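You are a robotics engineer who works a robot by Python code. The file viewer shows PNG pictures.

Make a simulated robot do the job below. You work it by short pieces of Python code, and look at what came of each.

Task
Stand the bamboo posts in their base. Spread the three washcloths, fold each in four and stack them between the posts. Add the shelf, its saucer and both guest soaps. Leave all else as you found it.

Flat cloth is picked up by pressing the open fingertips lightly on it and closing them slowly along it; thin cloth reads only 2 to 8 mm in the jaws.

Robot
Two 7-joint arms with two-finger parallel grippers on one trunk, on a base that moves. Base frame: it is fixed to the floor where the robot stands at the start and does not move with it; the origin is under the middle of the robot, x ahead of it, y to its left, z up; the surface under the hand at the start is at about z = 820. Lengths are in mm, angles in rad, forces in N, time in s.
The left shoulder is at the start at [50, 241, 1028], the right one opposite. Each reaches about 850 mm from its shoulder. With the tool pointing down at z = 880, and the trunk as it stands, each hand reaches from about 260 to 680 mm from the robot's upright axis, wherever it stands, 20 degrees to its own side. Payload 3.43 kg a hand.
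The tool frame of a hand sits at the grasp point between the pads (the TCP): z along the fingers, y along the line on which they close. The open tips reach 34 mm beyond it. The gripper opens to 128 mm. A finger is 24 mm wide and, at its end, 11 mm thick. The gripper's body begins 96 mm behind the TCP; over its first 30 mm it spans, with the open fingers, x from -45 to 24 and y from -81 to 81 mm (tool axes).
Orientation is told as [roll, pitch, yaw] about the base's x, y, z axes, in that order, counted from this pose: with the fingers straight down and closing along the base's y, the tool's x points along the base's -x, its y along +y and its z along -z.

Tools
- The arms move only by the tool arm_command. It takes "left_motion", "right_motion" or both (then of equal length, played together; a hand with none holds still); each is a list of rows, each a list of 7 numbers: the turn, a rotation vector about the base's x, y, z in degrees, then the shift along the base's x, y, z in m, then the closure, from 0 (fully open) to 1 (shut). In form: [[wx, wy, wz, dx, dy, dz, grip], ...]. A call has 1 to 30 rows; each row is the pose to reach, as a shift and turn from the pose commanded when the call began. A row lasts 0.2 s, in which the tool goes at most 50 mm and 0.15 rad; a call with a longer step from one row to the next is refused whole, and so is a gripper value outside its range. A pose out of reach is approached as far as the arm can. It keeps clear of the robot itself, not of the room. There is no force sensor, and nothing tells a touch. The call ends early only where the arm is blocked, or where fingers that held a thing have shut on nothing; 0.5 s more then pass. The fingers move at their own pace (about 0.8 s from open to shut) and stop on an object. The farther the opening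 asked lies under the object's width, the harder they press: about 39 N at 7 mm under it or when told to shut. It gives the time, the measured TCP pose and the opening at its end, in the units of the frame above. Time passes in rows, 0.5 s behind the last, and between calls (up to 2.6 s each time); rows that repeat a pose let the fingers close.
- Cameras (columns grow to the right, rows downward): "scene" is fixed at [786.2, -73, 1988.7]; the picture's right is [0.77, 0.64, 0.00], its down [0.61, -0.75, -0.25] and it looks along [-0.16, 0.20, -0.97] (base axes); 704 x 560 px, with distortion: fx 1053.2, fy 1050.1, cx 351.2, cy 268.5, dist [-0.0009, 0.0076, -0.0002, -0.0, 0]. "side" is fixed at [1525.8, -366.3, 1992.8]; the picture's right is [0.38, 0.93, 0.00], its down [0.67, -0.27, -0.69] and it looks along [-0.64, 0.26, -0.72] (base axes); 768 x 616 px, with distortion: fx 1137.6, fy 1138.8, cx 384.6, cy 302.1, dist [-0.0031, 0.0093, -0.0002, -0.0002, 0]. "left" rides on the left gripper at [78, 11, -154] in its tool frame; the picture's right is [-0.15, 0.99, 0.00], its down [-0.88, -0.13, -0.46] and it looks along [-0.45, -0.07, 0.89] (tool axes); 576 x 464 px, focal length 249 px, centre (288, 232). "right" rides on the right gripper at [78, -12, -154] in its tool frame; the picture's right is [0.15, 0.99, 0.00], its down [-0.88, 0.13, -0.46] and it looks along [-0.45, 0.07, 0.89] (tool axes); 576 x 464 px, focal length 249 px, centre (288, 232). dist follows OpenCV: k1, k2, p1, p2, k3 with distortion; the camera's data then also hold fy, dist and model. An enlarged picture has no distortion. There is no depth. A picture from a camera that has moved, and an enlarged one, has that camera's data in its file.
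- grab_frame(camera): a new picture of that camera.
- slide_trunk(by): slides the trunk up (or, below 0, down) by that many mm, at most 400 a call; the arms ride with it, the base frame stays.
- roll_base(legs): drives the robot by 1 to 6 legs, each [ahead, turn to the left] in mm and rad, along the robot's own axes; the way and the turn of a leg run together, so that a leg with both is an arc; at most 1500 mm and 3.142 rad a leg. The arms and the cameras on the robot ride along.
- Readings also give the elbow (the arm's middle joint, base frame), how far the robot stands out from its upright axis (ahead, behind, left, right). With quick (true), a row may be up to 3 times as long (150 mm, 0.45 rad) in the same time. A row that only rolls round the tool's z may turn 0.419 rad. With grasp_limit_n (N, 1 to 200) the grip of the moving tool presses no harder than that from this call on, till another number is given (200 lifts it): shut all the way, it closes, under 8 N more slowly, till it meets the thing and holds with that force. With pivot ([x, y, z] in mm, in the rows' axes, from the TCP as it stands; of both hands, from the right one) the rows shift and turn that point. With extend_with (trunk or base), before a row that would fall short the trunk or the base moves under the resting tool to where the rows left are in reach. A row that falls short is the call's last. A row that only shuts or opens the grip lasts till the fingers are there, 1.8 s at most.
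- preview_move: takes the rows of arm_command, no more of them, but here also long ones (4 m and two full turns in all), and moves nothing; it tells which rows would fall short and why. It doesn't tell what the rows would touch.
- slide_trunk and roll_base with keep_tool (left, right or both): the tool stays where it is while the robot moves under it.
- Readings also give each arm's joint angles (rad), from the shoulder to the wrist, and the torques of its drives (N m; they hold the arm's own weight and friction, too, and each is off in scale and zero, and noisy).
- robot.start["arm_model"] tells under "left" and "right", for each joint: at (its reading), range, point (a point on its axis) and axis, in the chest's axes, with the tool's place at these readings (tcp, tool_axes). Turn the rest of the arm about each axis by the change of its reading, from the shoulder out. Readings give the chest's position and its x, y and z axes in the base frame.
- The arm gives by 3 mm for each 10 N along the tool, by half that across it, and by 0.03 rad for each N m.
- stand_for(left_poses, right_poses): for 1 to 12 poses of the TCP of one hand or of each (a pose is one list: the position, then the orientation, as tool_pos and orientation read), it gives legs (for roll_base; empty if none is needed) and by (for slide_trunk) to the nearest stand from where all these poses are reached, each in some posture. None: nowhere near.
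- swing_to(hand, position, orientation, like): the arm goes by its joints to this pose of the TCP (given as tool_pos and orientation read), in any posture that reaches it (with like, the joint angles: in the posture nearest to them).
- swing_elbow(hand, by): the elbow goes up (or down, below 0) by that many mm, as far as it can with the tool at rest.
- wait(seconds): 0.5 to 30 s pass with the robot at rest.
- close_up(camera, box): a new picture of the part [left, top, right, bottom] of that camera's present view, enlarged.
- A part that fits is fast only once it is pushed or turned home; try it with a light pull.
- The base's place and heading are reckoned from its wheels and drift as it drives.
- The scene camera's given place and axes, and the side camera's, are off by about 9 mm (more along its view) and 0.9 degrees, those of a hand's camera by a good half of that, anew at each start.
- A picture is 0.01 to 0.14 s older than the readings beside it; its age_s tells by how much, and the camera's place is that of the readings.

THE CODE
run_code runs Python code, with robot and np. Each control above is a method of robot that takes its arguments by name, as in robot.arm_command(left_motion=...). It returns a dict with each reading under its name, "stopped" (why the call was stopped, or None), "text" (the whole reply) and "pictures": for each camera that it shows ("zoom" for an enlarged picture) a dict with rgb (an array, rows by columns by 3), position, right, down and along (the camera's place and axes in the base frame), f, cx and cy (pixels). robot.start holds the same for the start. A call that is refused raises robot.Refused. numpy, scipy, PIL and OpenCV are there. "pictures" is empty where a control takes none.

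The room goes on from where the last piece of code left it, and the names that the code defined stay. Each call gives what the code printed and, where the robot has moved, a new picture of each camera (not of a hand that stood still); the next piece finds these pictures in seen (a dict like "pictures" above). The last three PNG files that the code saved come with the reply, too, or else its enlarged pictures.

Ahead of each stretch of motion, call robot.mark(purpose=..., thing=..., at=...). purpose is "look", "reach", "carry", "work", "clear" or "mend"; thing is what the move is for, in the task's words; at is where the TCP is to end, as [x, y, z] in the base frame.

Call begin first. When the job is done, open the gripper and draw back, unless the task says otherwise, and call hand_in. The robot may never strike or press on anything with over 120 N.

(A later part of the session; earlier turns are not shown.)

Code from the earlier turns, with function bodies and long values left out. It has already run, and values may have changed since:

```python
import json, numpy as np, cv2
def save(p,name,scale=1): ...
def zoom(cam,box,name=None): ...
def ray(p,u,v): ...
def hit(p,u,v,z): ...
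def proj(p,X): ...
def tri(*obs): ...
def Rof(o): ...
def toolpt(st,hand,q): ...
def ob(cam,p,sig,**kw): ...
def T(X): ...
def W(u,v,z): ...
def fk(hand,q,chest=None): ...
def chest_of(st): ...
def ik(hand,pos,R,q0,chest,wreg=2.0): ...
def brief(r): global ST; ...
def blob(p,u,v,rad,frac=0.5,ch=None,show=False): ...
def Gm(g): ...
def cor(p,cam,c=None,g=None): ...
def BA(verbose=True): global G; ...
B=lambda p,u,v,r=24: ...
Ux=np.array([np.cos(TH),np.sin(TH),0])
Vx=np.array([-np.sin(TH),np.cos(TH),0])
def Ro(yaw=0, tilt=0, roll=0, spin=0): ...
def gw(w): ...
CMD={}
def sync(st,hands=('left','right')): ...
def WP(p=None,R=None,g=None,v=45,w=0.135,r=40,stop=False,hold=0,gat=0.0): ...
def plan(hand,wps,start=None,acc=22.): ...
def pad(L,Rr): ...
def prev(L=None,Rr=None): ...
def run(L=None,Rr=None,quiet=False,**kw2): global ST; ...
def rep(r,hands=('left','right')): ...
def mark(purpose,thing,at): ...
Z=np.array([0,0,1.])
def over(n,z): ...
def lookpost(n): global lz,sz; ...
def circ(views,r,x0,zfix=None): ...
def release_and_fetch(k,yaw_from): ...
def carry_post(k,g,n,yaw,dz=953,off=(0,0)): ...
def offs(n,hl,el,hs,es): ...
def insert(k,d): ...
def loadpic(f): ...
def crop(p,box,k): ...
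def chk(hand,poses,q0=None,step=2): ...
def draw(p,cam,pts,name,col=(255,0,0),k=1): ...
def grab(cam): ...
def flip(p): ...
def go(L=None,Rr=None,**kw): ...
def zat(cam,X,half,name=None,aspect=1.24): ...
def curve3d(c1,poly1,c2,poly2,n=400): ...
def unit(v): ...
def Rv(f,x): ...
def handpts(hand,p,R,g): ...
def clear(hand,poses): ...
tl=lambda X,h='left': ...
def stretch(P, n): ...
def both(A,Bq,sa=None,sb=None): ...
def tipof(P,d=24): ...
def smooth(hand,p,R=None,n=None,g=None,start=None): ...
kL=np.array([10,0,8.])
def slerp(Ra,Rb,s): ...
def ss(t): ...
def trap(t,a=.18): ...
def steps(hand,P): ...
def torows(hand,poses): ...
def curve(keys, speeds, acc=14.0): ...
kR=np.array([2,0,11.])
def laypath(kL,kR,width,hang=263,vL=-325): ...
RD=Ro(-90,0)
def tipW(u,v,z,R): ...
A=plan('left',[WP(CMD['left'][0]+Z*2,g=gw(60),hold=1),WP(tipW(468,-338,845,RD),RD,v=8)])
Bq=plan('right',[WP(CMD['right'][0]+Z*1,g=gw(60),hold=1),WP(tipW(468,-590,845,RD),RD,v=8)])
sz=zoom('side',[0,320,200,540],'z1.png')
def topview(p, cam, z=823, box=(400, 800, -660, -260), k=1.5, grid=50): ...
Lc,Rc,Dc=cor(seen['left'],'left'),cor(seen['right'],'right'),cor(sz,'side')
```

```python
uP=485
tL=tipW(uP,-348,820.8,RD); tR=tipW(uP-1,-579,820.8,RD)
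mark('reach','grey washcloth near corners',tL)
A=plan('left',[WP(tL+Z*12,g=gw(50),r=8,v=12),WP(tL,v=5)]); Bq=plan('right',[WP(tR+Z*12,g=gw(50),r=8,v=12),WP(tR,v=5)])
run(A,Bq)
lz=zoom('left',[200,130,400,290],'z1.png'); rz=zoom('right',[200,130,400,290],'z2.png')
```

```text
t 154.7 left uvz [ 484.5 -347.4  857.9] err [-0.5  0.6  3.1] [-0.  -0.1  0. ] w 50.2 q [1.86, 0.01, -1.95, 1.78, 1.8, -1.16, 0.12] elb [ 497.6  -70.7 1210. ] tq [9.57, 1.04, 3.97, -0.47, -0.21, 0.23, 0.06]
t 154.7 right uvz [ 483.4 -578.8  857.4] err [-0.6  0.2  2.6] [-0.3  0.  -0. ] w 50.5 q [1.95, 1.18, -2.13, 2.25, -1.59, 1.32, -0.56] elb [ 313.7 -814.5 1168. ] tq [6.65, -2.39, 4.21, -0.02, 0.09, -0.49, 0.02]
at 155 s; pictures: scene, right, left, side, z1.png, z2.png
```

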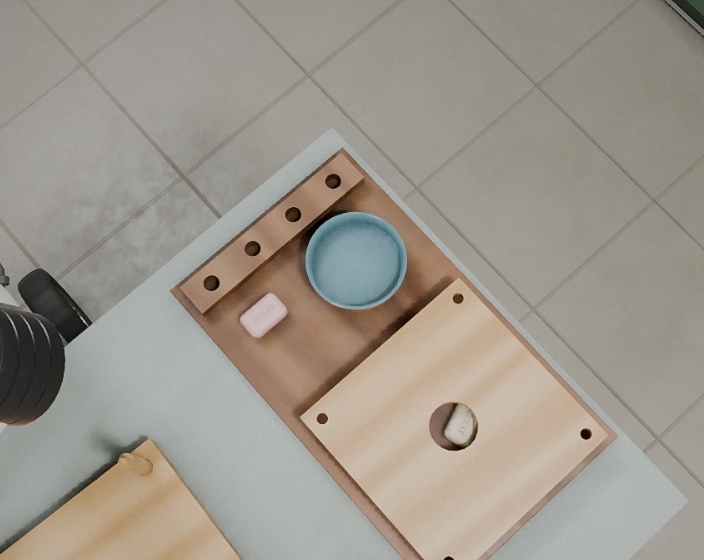

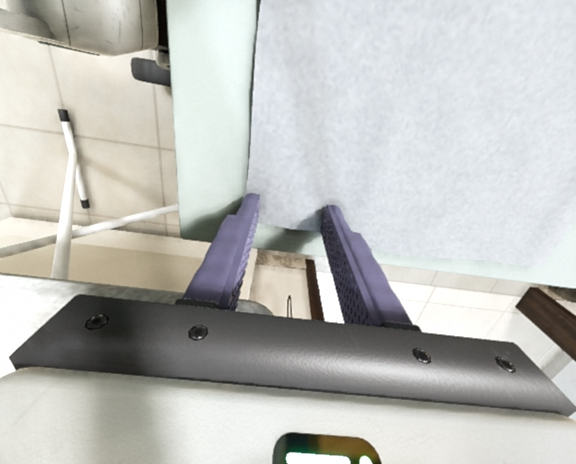

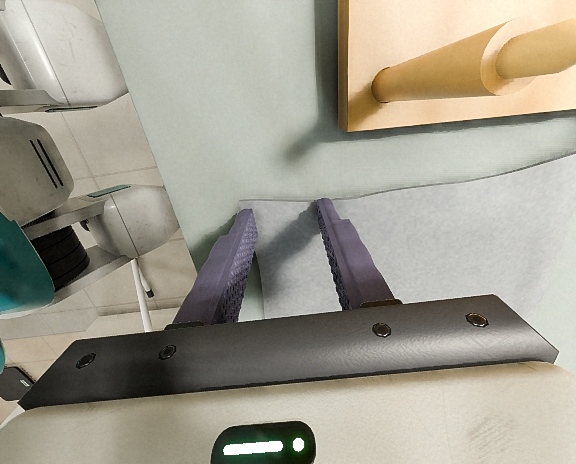

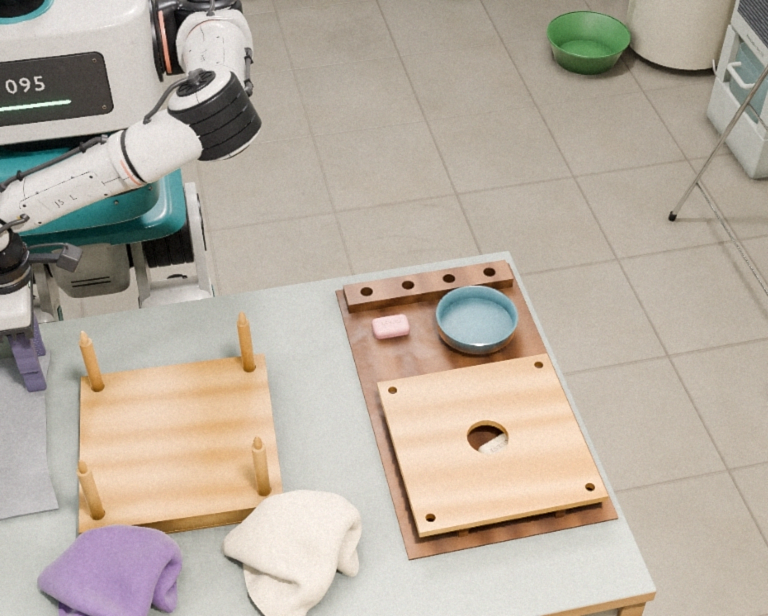

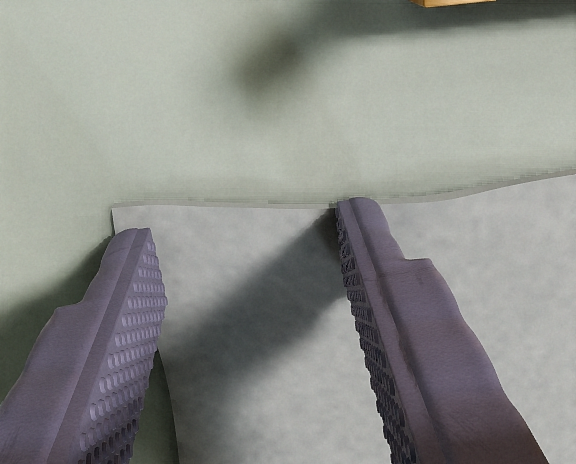

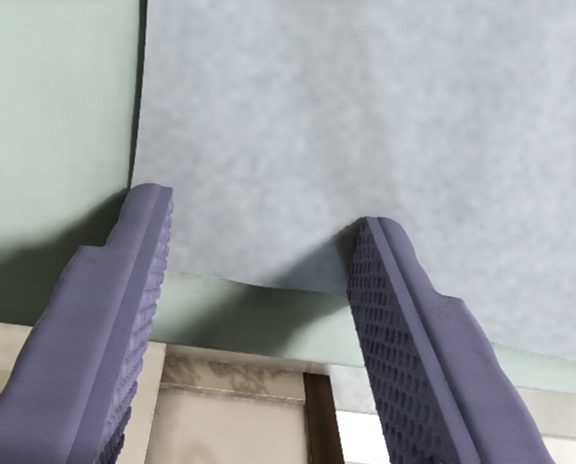

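```python
def closing(hand,ws,shift=np.zeros(3),up=1.0):
    p,R,_=CMD[hand]; n=len(ws)
    return [(p+shift*(i+1)/n+Z*up*min(1,(i+1)/2),R,gw(w)) for i,w in enumerate(ws)]
ws=[44,38,32,26,20,14,0]
mark('work','grey washcloth near corners',CMD['left'][0])
A=closing('left',ws); Bq=closing('right',ws)
run(A+[A[-1]]*2,Bq+[Bq[-1]]*2,grasp_limit_n=25)
lz=zoom('left',[200,130,400,290],'z1.png'); rz=zoom('right',[200,130,400,290],'z2.png'); sz=zoom('side',[0,330,160,530],'z3.png')
```

```text
t 158.8 left uvz [ 485.2 -347.9  858.2] err [0.2 0.1 2.4] [-0.3 -0.1  0. ] w 10.7 q [1.86, 0.01, -1.95, 1.78, 1.8, -1.15, 0.12] elb [ 497.4  -69.7 1210. ] tq [9.89, 0.6, 4.46, -0.91, -0.19, 0.04, 0.0]
t 158.8 right uvz [ 484.6 -578.4  857.7] err [0.6 0.6 1.9] [-0.2 -0.4  0. ] w 4.6 q [1.95, 1.18, -2.13, 2.25, -1.59, 1.32, -0.56] elb [ 312.7 -814.6 1167. ] tq [7.41, -0.95, 4.35, 0.27, 0.0, 0.19, -0.06]
at 159 s; pictures: scene, right, left, side, z1.png, z2.png, z3.png
```

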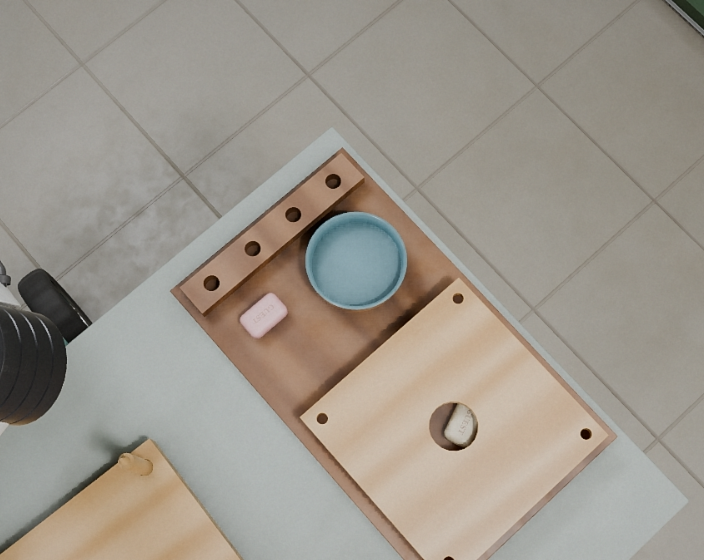

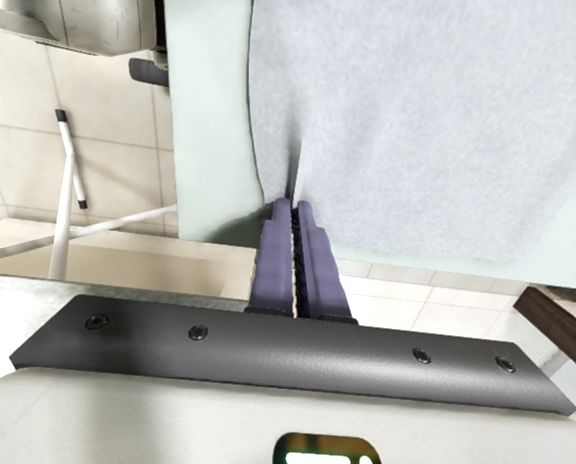

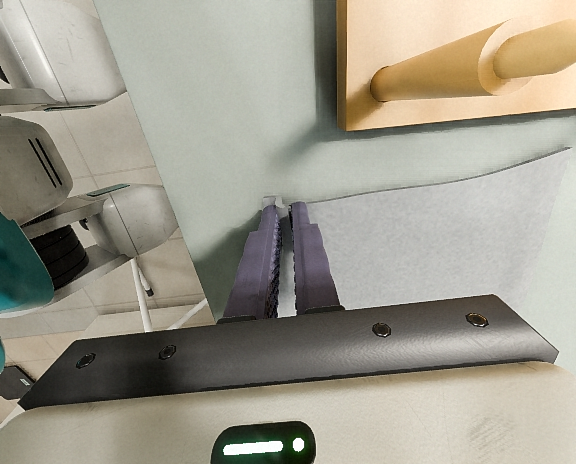

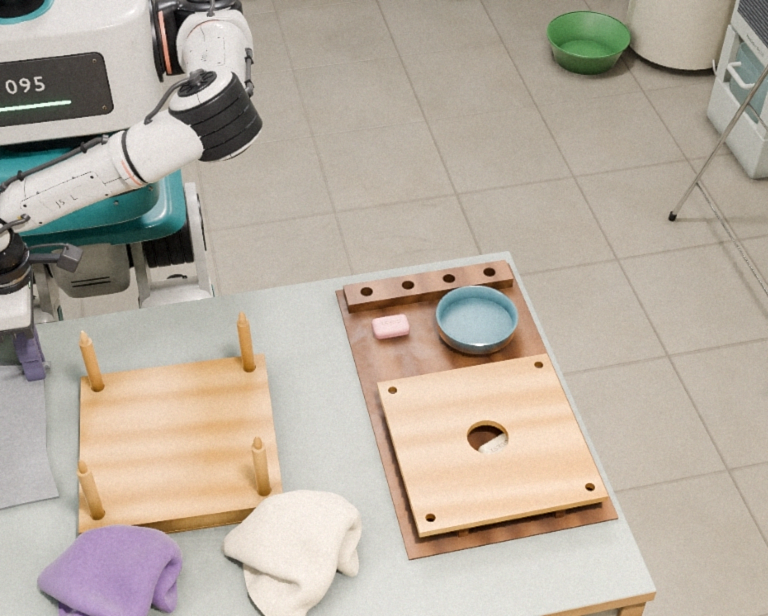

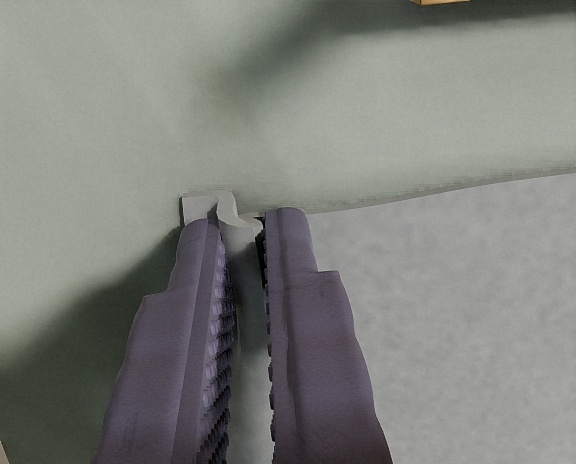

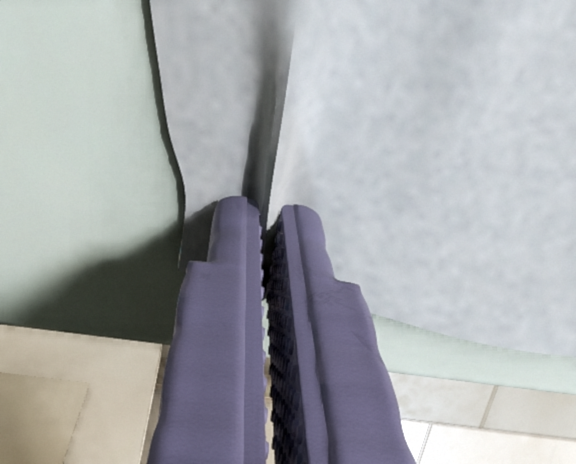

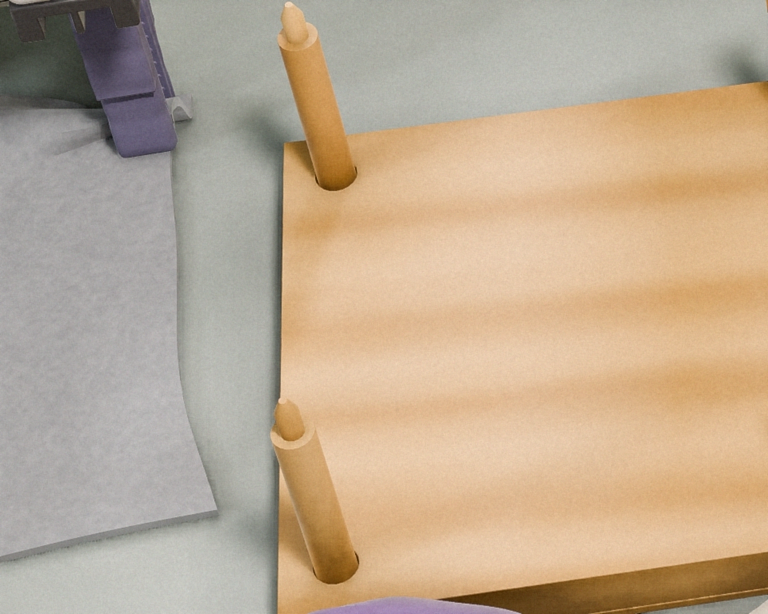

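```python
Dc,Rc,Lc=cor(sz,'side'),cor(seen['right'],'right'),cor(seen['left'],'left')
FL=T(hit(Dc,216,510,824)); print('FL',FL,T(hit(Lc,571,148,824)),'FR',T(hit(Rc,531,263,824)))
save(np.hstack([topview(seen['left'],'left'),topview(seen['right'],'right')]),'z1.png')
uE=FL[0]-57
K=curve([[485,0,824,0],[492,0,850,0],[522,0,890,-2],[565,0,903,-5],[607,0,882,-8],[uE,0,842,-10]],[10,18,22,22,18,8])
A=[(tipW(u,-348+3*min(1,i/8),z,Ro(0,t,spin=90)),Ro(0,t,spin=90),1.0) for i,(u,_,z,t) in enumerate(K)]
Bq=[(tipW(u,-579-2*min(1,i/8),z,Ro(0,t,spin=90)),Ro(0,t,spin=90),1.0) for i,(u,_,z,t) in enumerate(K)]
chk('left',A);clear('left',A)
mark('work','grey washcloth first fold',A[-1][0])
go(A,Bq)
sz=zoom('side',[0,370,160,530],'z3.png')
```

```text
FL [ 693.6 -324.3  824. ] [ 691.8 -323.5  824. ] FR [ 704.1 -594.1  824. ]
left ik worst 0.0 q [1.68, -0.11, -1.87, 0.89, 2.0, -1.5, -0.61] elbow [ 501.7 -109.9 1153.7]
left post clearance 42 lowest body z 958
14 rows: every row is in reach
t 162.2 left uvz [ 641.8 -344.9  875.3] err [-0.7  0.1 -0.2] [-0.1 -0.1 -0. ] w 10.6 q [1.67, -0.11, -1.87, 0.9, 1.99, -1.49, -0.6] elb [ 502.7 -108.4 1154. ] tq [14.71, 0.74, 4.55, -0.91, 0.14, -0.18, 0.04]
t 162.2 right uvz [ 641.9 -581.2  875.6] err [-0.6 -0.2  0.1] [-0.2 -0.4 -0. ] w 4.3 q [1.79, 0.72, -2.0, 1.39, -1.26, 1.48, -1.0] elb [ 427.2 -727.3 1174. ] tq [15.27, 0.23, 6.17, -1.11, 0.1, 0.28, -0.01]
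at 162 s; pictures: scene, right, left, side, z1.png, z3.png
```

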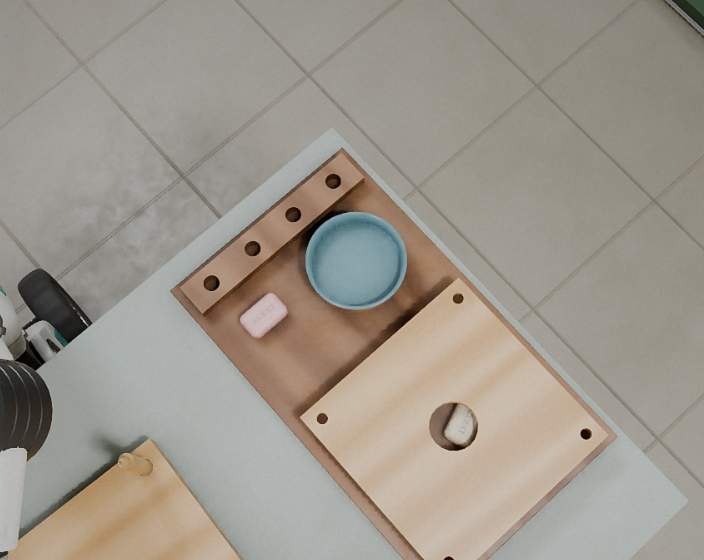

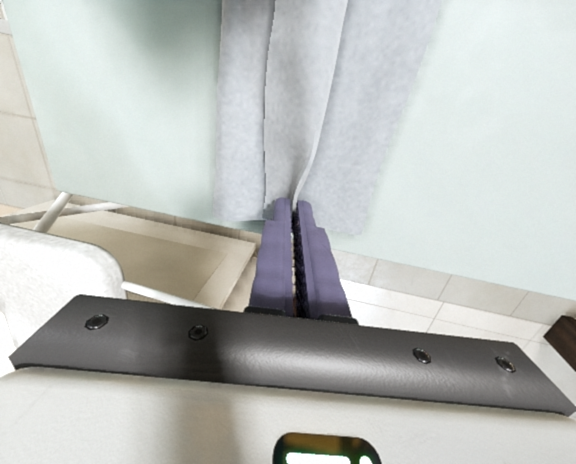

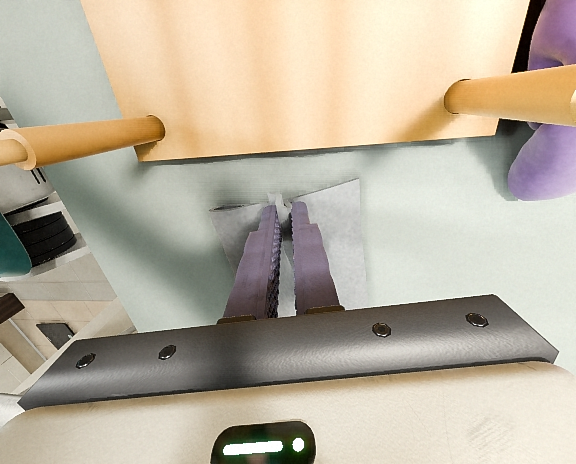

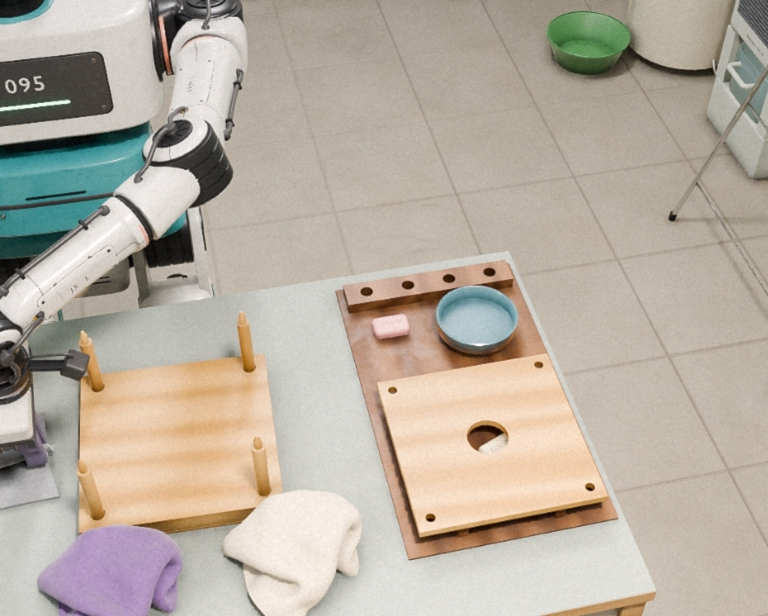

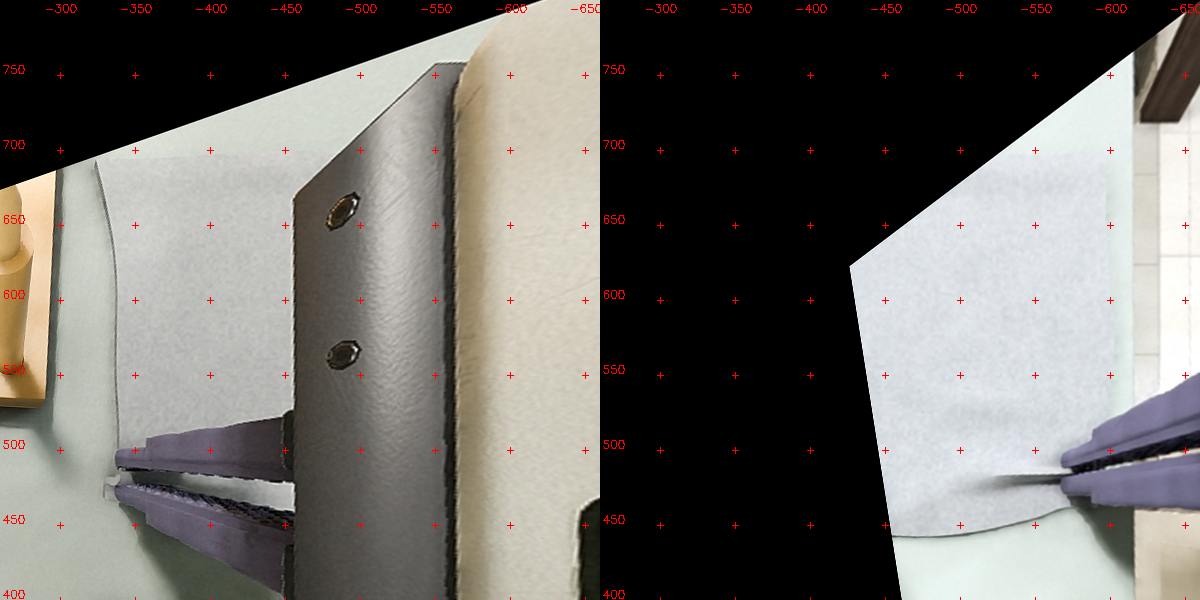

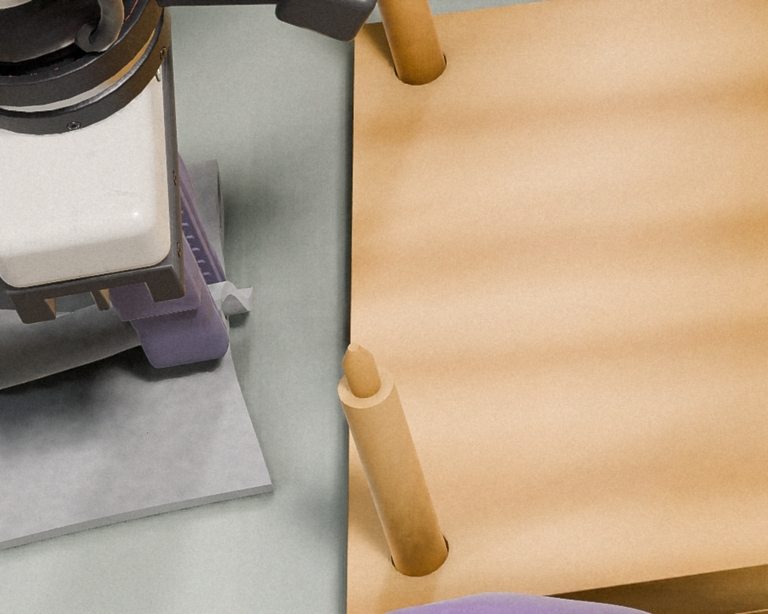

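```python
save(np.hstack([topview(seen['left'],'left',828),topview(seen['right'],'right',828)]),'z1.png')
lz=zoom('left',[190,150,390,320],'z2.png'); rz=zoom('right',[170,0,470,245],'z3.png')
```

```text
at 162 s; pictures: z1.png, z2.png, z3.png
```

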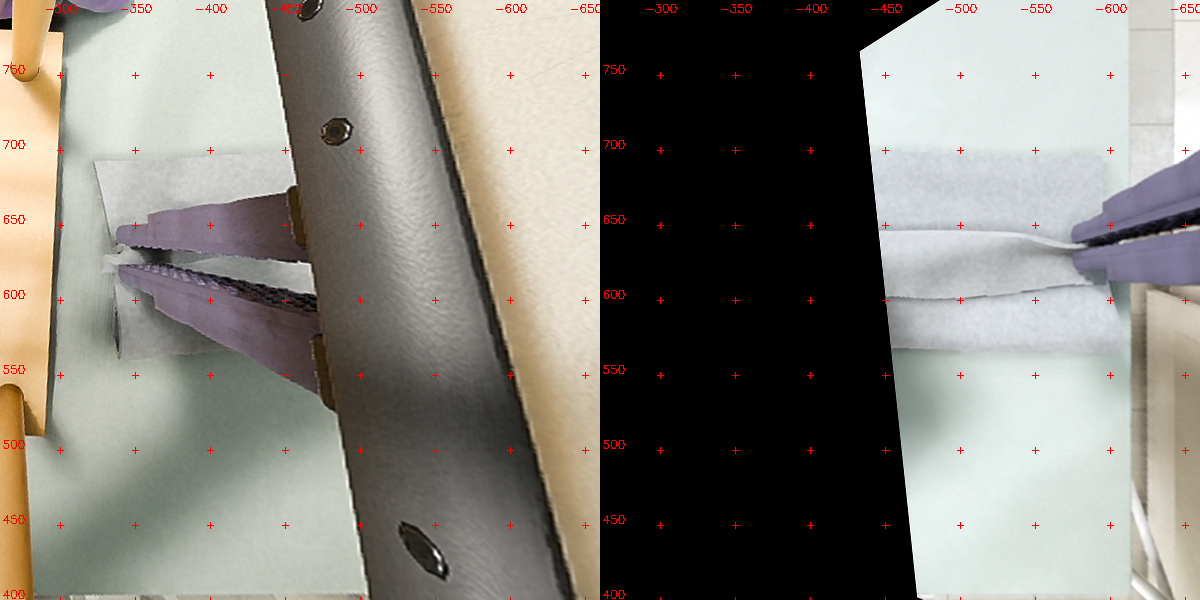

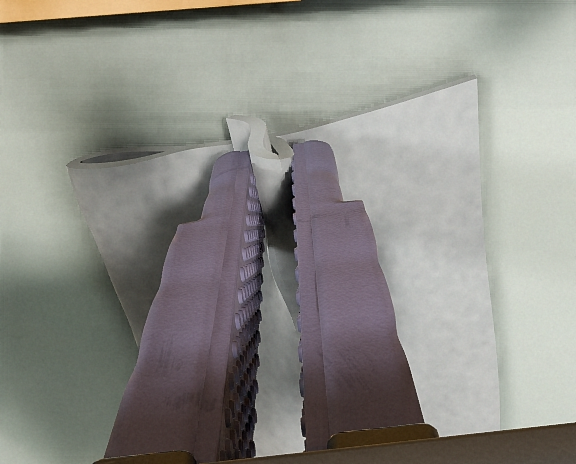

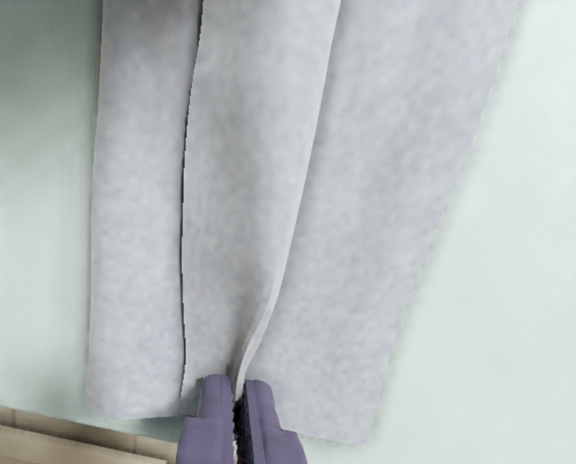

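```python
mark('clear','grey washcloth',CMD['left'][0]+Z*25)
A=plan('left',[WP(CMD['left'][0]+Z*2,g=gw(56),hold=1),WP(CMD['left'][0]+Z*25+W(-5,0,0),RD,v=10)])
Bq=plan('right',[WP(CMD['right'][0]+Z*2,g=gw(56),hold=1),WP(CMD['right'][0]+Z*25+W(-5,0,0),RD,v=10)])
run(A,Bq)
def views(z=828):
    l0,r0=grab('left'),grab('right')
    save(np.hstack([topview(l0,'left',z),topview(r0,'right',z)]),'z1.png'); return l0,r0
l0,r0=views()
lz=zoom('left',[190,130,410,320],'z2.png'); rz=zoom('right',[170,0,470,245],'z3.png')
```

```text
t 163.8 left uvz [ 637.6 -345.1  900.9] err [ 0.1 -0.1  0.4] [0.1 0.2 0. ] w 56.3 q [1.8, -0.03, -1.9, 1.18, 1.92, -1.36, -0.42] elb [ 500.8  -84.4 1193. ] tq [13.41, 1.54, 5.31, -1.38, -0.02, -0.06, 0.05]
t 163.8 right uvz [ 637.2 -581.6  900.9] err [-0.3 -0.6  0.4] [ 0.3 -0.  -0. ] w 56.2 q [1.88, 0.85, -1.98, 1.62, -1.37, 1.39, -0.88] elb [ 397.5 -756.4 1187. ] tq [13.03, -1.54, 6.45, -1.7, 0.09, 0.11, -0.08]
at 164 s; pictures: scene, right, left, side, z1.png, z2.png, z3.png
```

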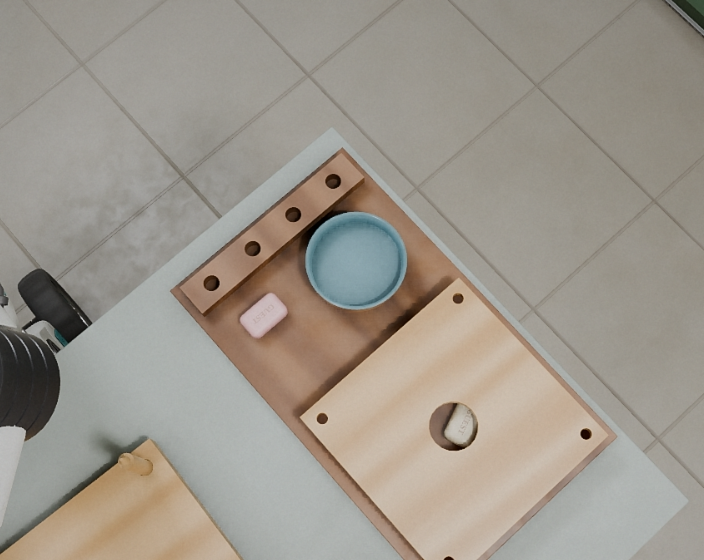

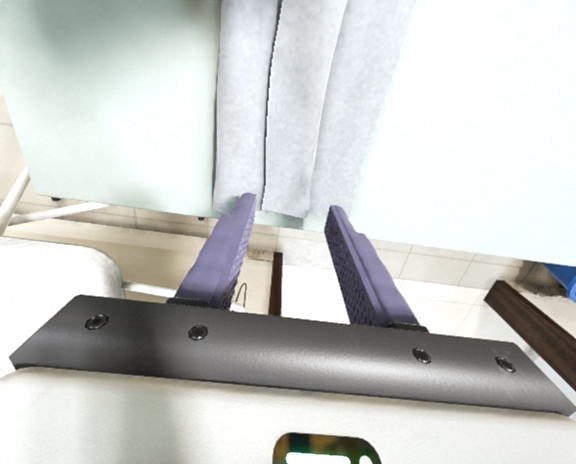

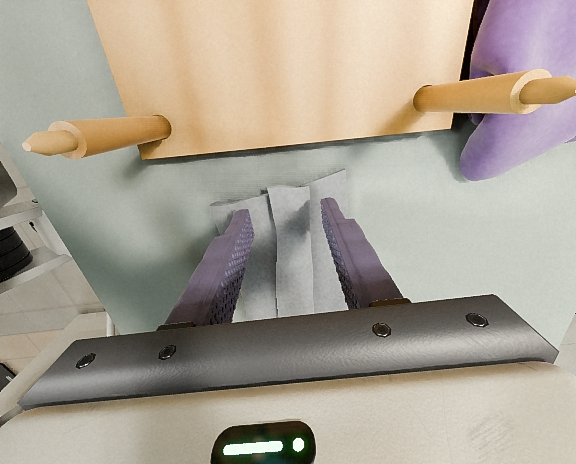

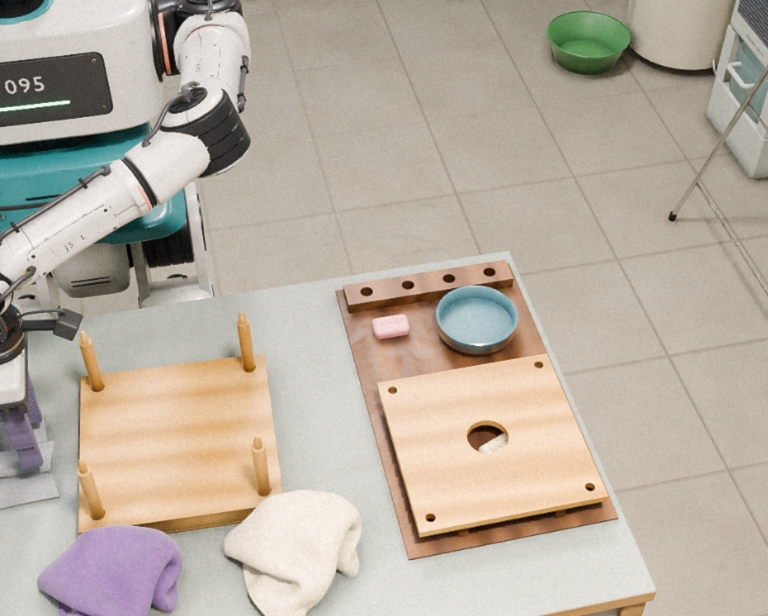

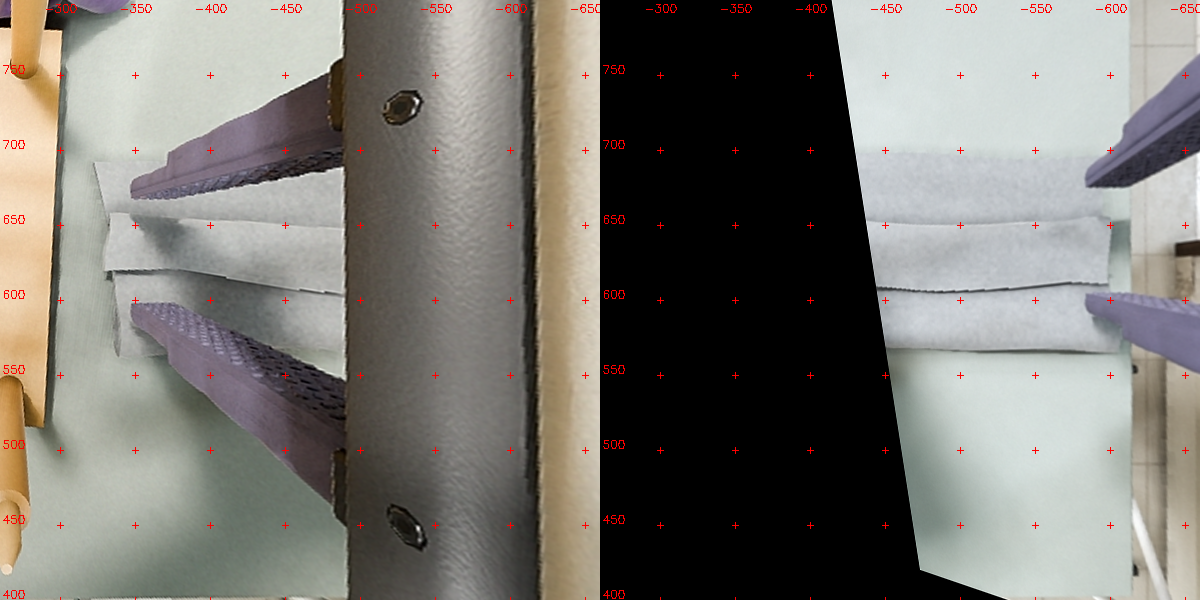

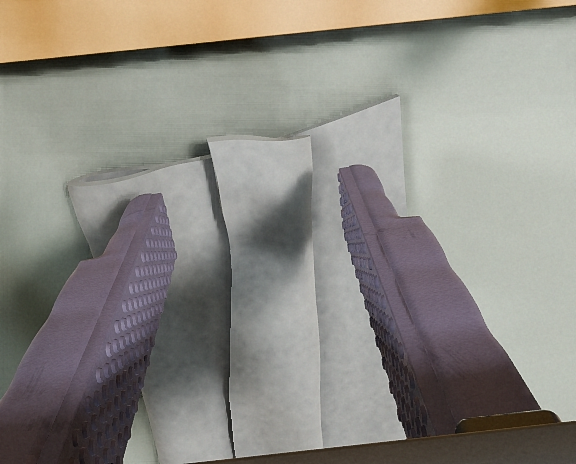

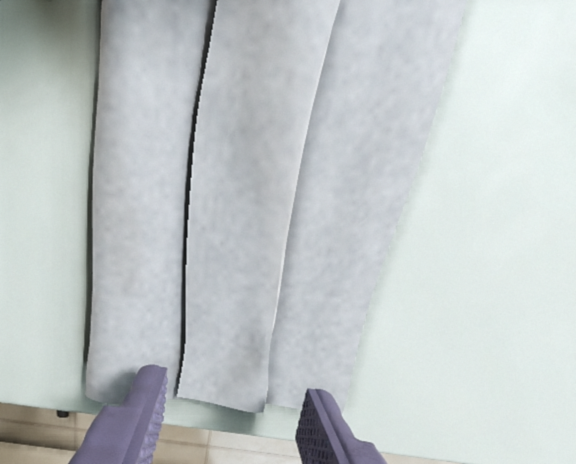

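```python
sz=zoom('side',[0,405,110,515],'z1.png'); lz=zoom('left',[200,160,360,260],'z2.png'); rz=zoom('right',[200,150,350,250],'z3.png')
```

```text
at 164 s; pictures: z1.png, z2.png, z3.png
```

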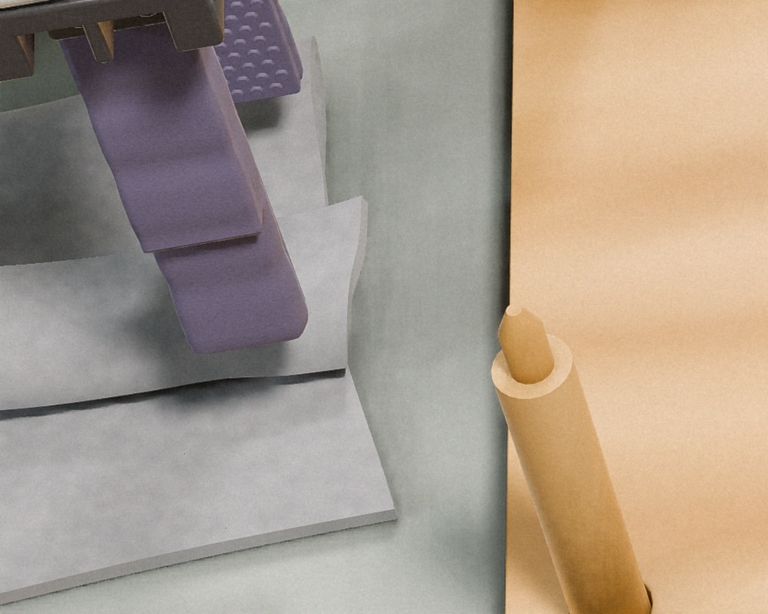

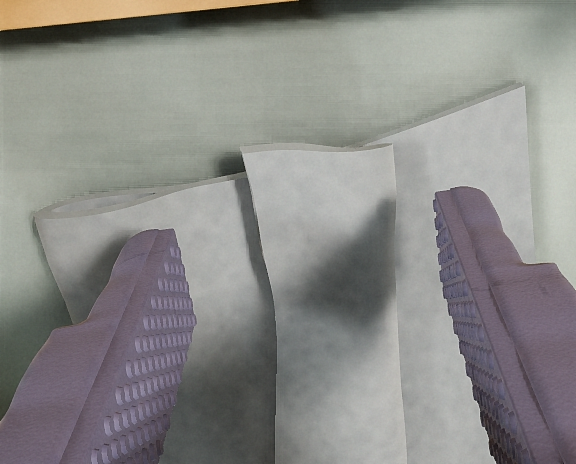

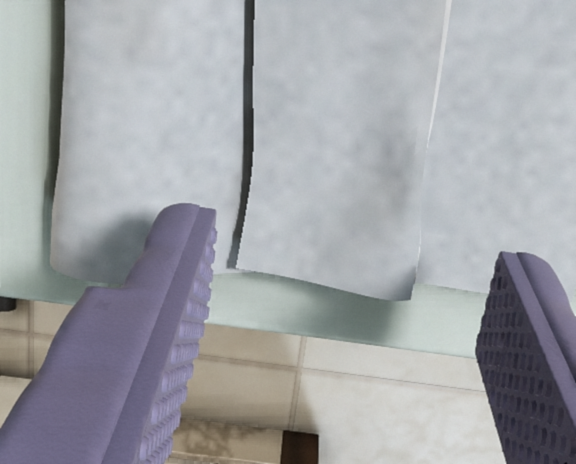

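```python
Dc,Lc,Rc=cor(sz,'side'),cor(lz,'left'),cor(rz,'right')
for n,a,b in [('flap corner',(361,196),(242,152)),('crease',(345,370),(393,147)),('FL top',(392,510),(526,86)),('main fold',(311,36),(35,217))]:
    x=tri((Dc,*a),(Lc,*b)); print(n,T(x[0]),x[1])
e=curve3d(Dc,[(324,200),(323,170),(318,130),(313,90)],Lc,[(246,177),(200,185),(160,198),(120,209),(80,217),(45,221)])
e=curve3d(Dc,[(356,250),(347,290),(345,330)],Lc,[(242,152),(290,149),(340,153),(393,147)])
e=curve3d(Dc,[(330,204),(290,213),(140,254),(60,263)],Lc,[(242,152),(255,215),(268,275),(274,330),(276,400),(276,463)])
print('R flap',T(hit(Rc,238,267,832)),T(hit(Rc,252,150,832)),'crease',T(hit(Rc,411,298,832)),T(hit(Rc,428,150,832)))
```

```text
flap corner [ 622.  -325.2  843.8] [0.4, 0.4]
crease [ 658.4 -332.7  829.8] [0.0, 0.0]
FL top [ 693.5 -324.1  823.4] [0.4, 0.4]
main fold [ 564.1 -337.7  833. ] [0.4, 0.4]
   (324, 200) [ 605.9 -337.5  825. ] [0.0, 0.0]
   (323, 170) [ 602.6 -336.2  831.6] [0.0, 0.0]
   (318, 130) [ 594.9 -336.2  836.5] [0.0, 0.0]
   (313, 90) [ 584.4 -336.8  838.3] [0.0, 0.0]
   (356, 250) [ 641.6 -325.8  849.8] [0.0, 0.0]
   (347, 290) [ 645.  -329.5  840.6] [0.2, 0.2]
   (345, 330) [ 641.1 -334.   821.7] [0.0, 0.0]
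   (330, 204) [ 622.1 -332.5  843.1] [0.1, 0.1]
   (290, 213) [ 622.2 -341.4  842.5] [0.0, 0.0]
   (140, 254) [ 620.7 -375.6  835.3] [0.1, 0.1]
   (60, 263) [ 618.3 -393.4  834. ] [0.0, 0.0]
R flap [ 611.8 -595.7  832. ] [ 611.9 -566.4  832. ] crease [ 655.2 -597.5  832. ] [ 652.1 -560.2  832. ]
at 164 s; pictures: none, as the robot has not moved
```

```python
R8=Ro(0,7,spin=90); kf=np.array([0,-28,34.])
def fp(u,v,z): return W(u,v,z)-R8@kf
A=plan('left',[WP(fp(614,-341,848),R8,v=15,r=8),WP(fp(615,-341,833),v=7,stop=True),WP(fp(627,-341,833),v=5,r=5),WP(fp(640,-341,840),v=7,r=8),WP(fp(660,-341,843),v=9,r=10),WP(fp(688,-341,841),v=10,r=10),WP(fp(692,-341,875),v=15)])
Bq=plan('right',[WP(fp(606,-581,848),R8,v=15,r=8),WP(fp(607,-581,830),v=7,stop=True),WP(fp(618,-581,830),v=5,r=4),WP(fp(632,-581,839),v=7,r=8),WP(fp(655,-581,843),v=9,r=10),WP(fp(686,-581,841),v=11,r=10),WP(fp(690,-581,875),v=15)])
print(len(A),len(Bq)); clear('left',A)
mark('mend','grey washcloth hem',A[-1][0])
go(A,Bq)
l0,r0=views()
sz=zoom('side',[0,390,130,520],'z2.png')
```

```text
17 18
left post clearance 41 lowest body z 957
18 rows: every row is in reach
t 168.0 left uvz [ 715.9 -340.6  911.9] err [ 0.3  0.4 -0.3] [-0.1  0.2  0. ] w 56.3 q [1.76, -0.11, -1.9, 0.88, 1.84, -1.36, -0.61] elb [ 499.5 -107.9 1180. ] tq [14.31, 0.7, 4.18, -1.5, -0.21, 0.01, 0.04]
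t 168.0 right uvz [ 712.9 -580.8  912.5] err [-0.8  0.2  0.3] [-0.1 -0.1  0. ] w 56.2 q [1.84, 0.72, -1.95, 1.38, -1.4, 1.32, -0.98] elb [ 424.3 -727.7 1187. ] tq [15.21, -0.9, 6.37, -1.72, -0.05, -0.07, -0.08]
at 168 s; pictures: scene, right, left, side, z1.png, z2.png
```

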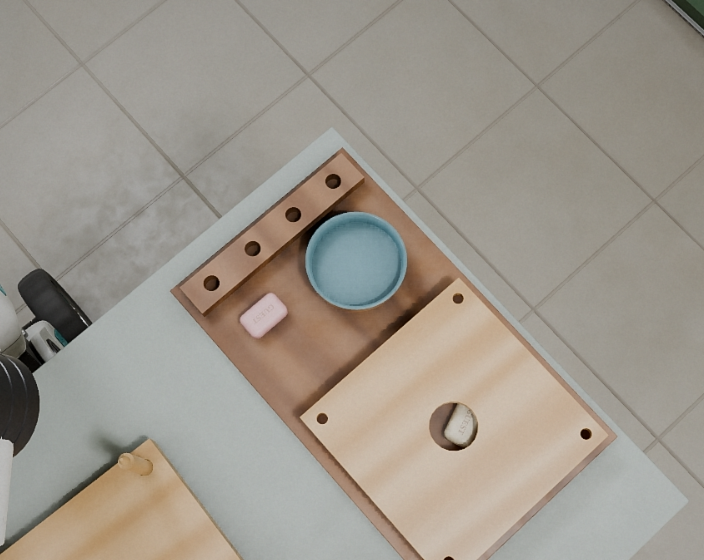

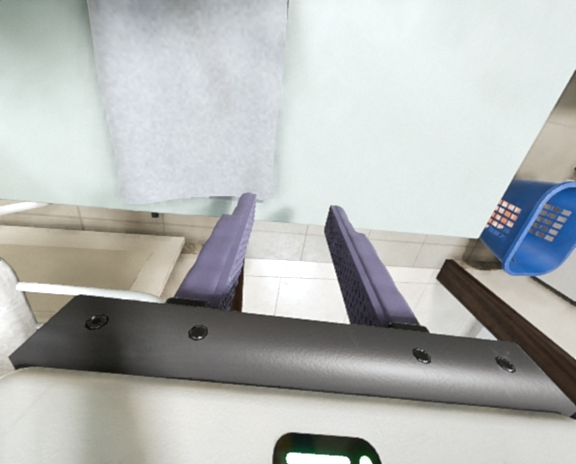

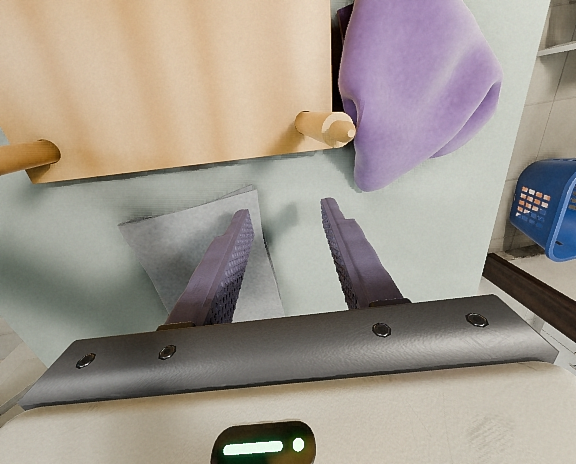

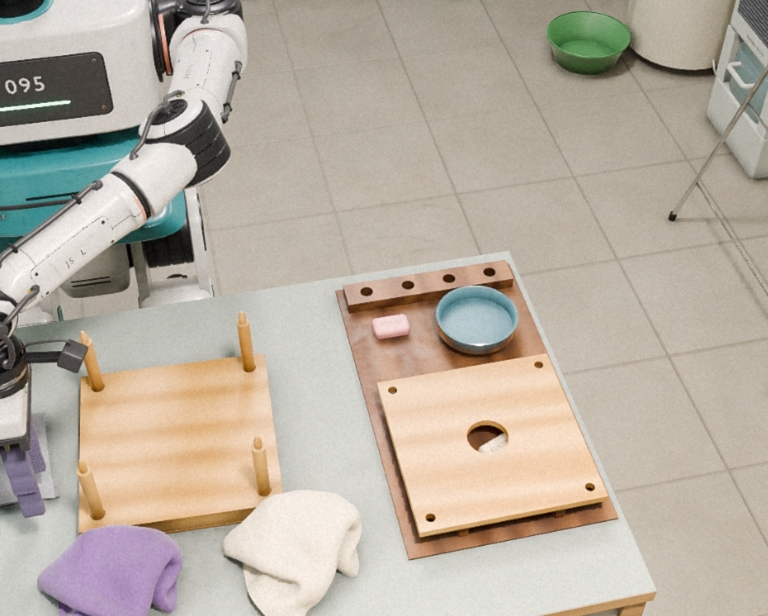

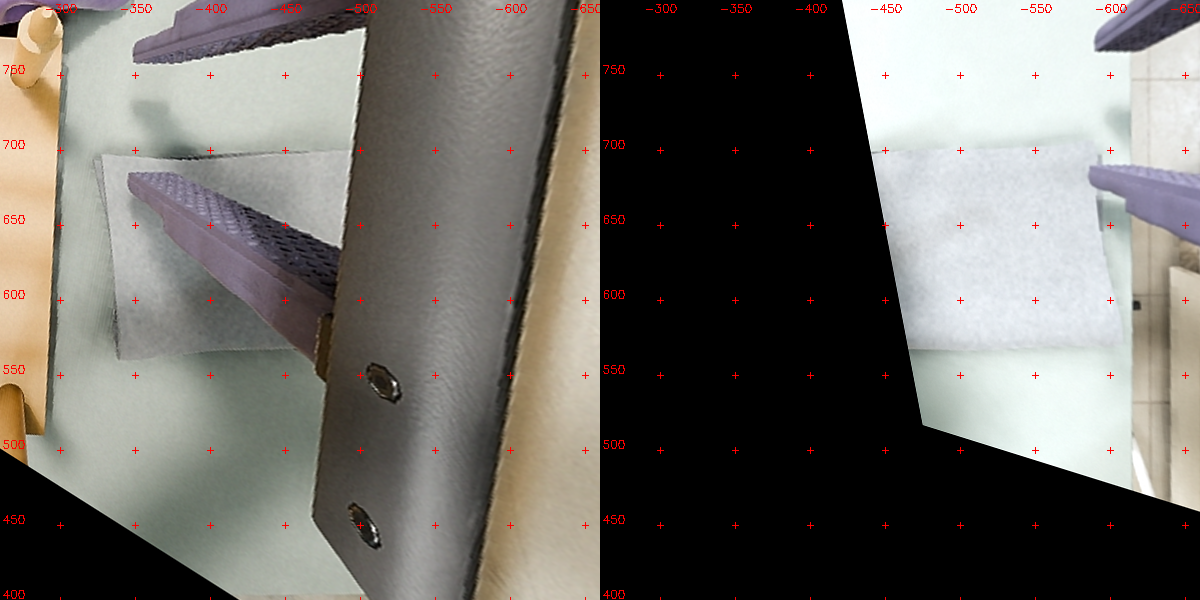

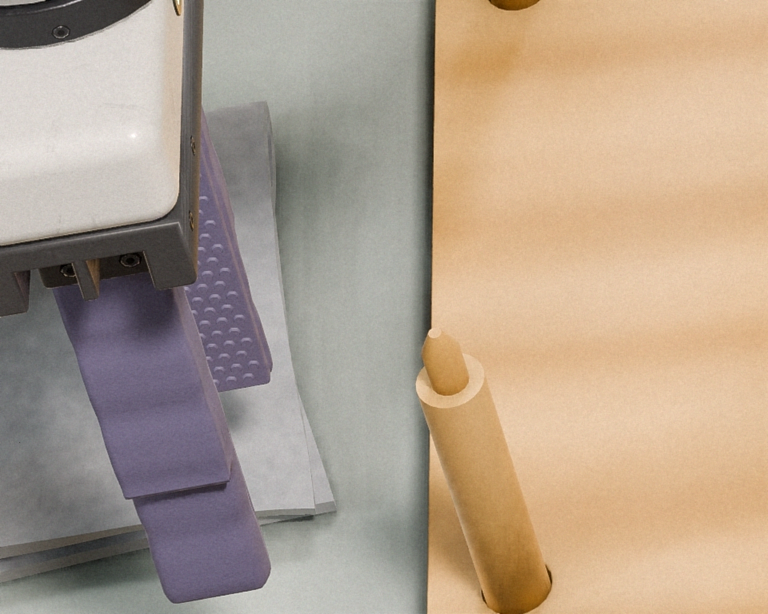

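```python
pz=zoom('left',[310,0,540,200],'z1.png')
pzs=zoom('side',[25,500,200,616],'z2.png')
czs=zoom('side',[210,470,390,616],'z3.png')
Lc,Rc=cor(l0,'left'),cor(r0,'right')
print('L',[T(hit(Lc,*uv,828)) for uv in [(119,225),(257,190),(255,185)]],'R',[T(hit(Rc,*uv,828)) for uv in [(120,200),(276,190),(200,197),(90,0),(289,0)]])
```

```text
L [array([ 561.8, -338.6,  828. ]), array([ 697.5, -328. ,  828. ]), array([ 696.6, -322.8,  828. ])] R [array([ 568. , -605.1,  828. ]), array([ 708.2, -579.6,  828. ]), array([ 637.8, -594.5,  828. ]), array([ 569.6, -464.8,  828. ]), array([ 699. , -440.2,  828. ])]
at 168 s; pictures: z1.png, z2.png, z3.png
```

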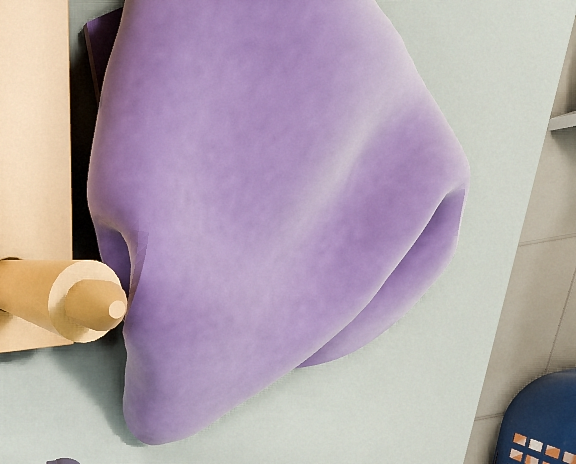

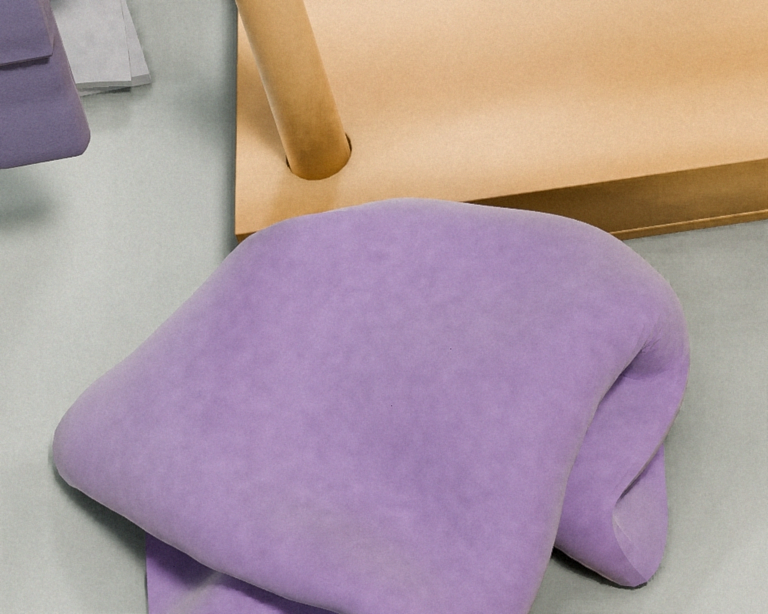

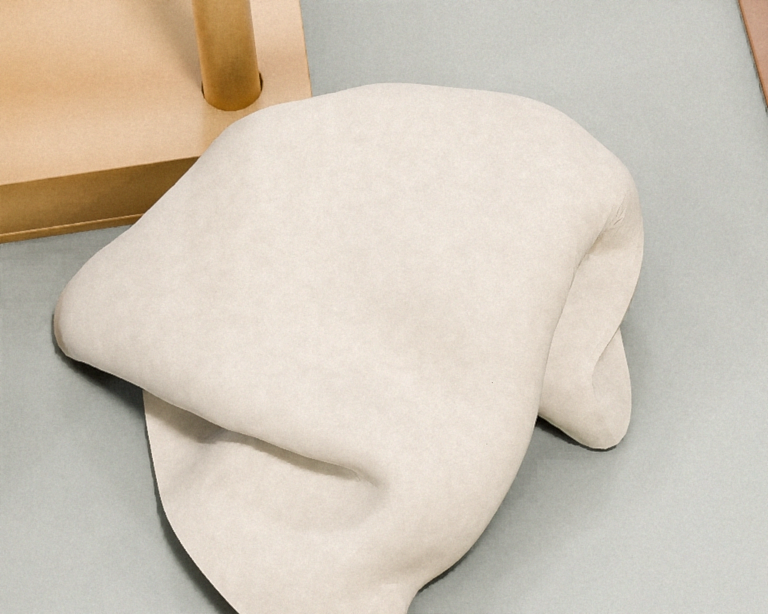

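```python
RM=Ro(4.5,0); tM=tipW(631,-465,825.5,RM)
A=plan('left',[WP(W(705,-335,1030),v=35,r=50),WP(W(620,-130,1150),Ro(-70,50),gw(60),r=60),WP(W(570,10,1170),Ro(-60,90))])
Bq=plan('right',[WP(tM+Z*45+W(10,-25,0),Ro(-5,0),gw(72),r=25),WP(tM+Z*18,RM,r=8,v=15),WP(tM,v=6)])
print(len(A),len(Bq)); clear('left',A); chk('left',A)
mark('reach','grey washcloth middle',tM)
go(A,Bq)
rz=zoom('right',[130,90,450,320],'z1.png'); sz=zoom('side',[0,390,130,520],'z2.png')
```

```text
17 18
left post clearance 42 lowest body z 1016
left ik worst 0.0 q [2.27, 1.81, -2.01, 1.98, 2.84, -0.87, -1.19] elbow [ 166.5  255.7 1085.4]
18 rows: every row is in reach
t 172.3 left uvz [ 569.5   10.4 1170.5] err [-0.5  0.4  0.5] [ 0.2  0.  -0.2] w 60.2 q [2.24, 1.8, -1.98, 1.97, 2.85, -0.88, -1.2] elb [ 167.4  255.9 1088. ] tq [3.65, -6.93, 6.24, 0.72, 0.73, 0.28, 0.05]
t 172.3 right uvz [ 630.3 -464.6  860.9] err [-0.7  0.4  1.4] [-0.  -0.2  0.1] w 72.2 q [1.75, 0.6, -1.92, 1.64, -1.44, 1.32, -2.24] elb [ 451.4 -695.  1169. ] tq [13.57, -0.05, 5.63, -1.47, -0.33, -0.25, -0.07]
at 172 s; pictures: scene, right, left, side, z1.png, z2.png
```

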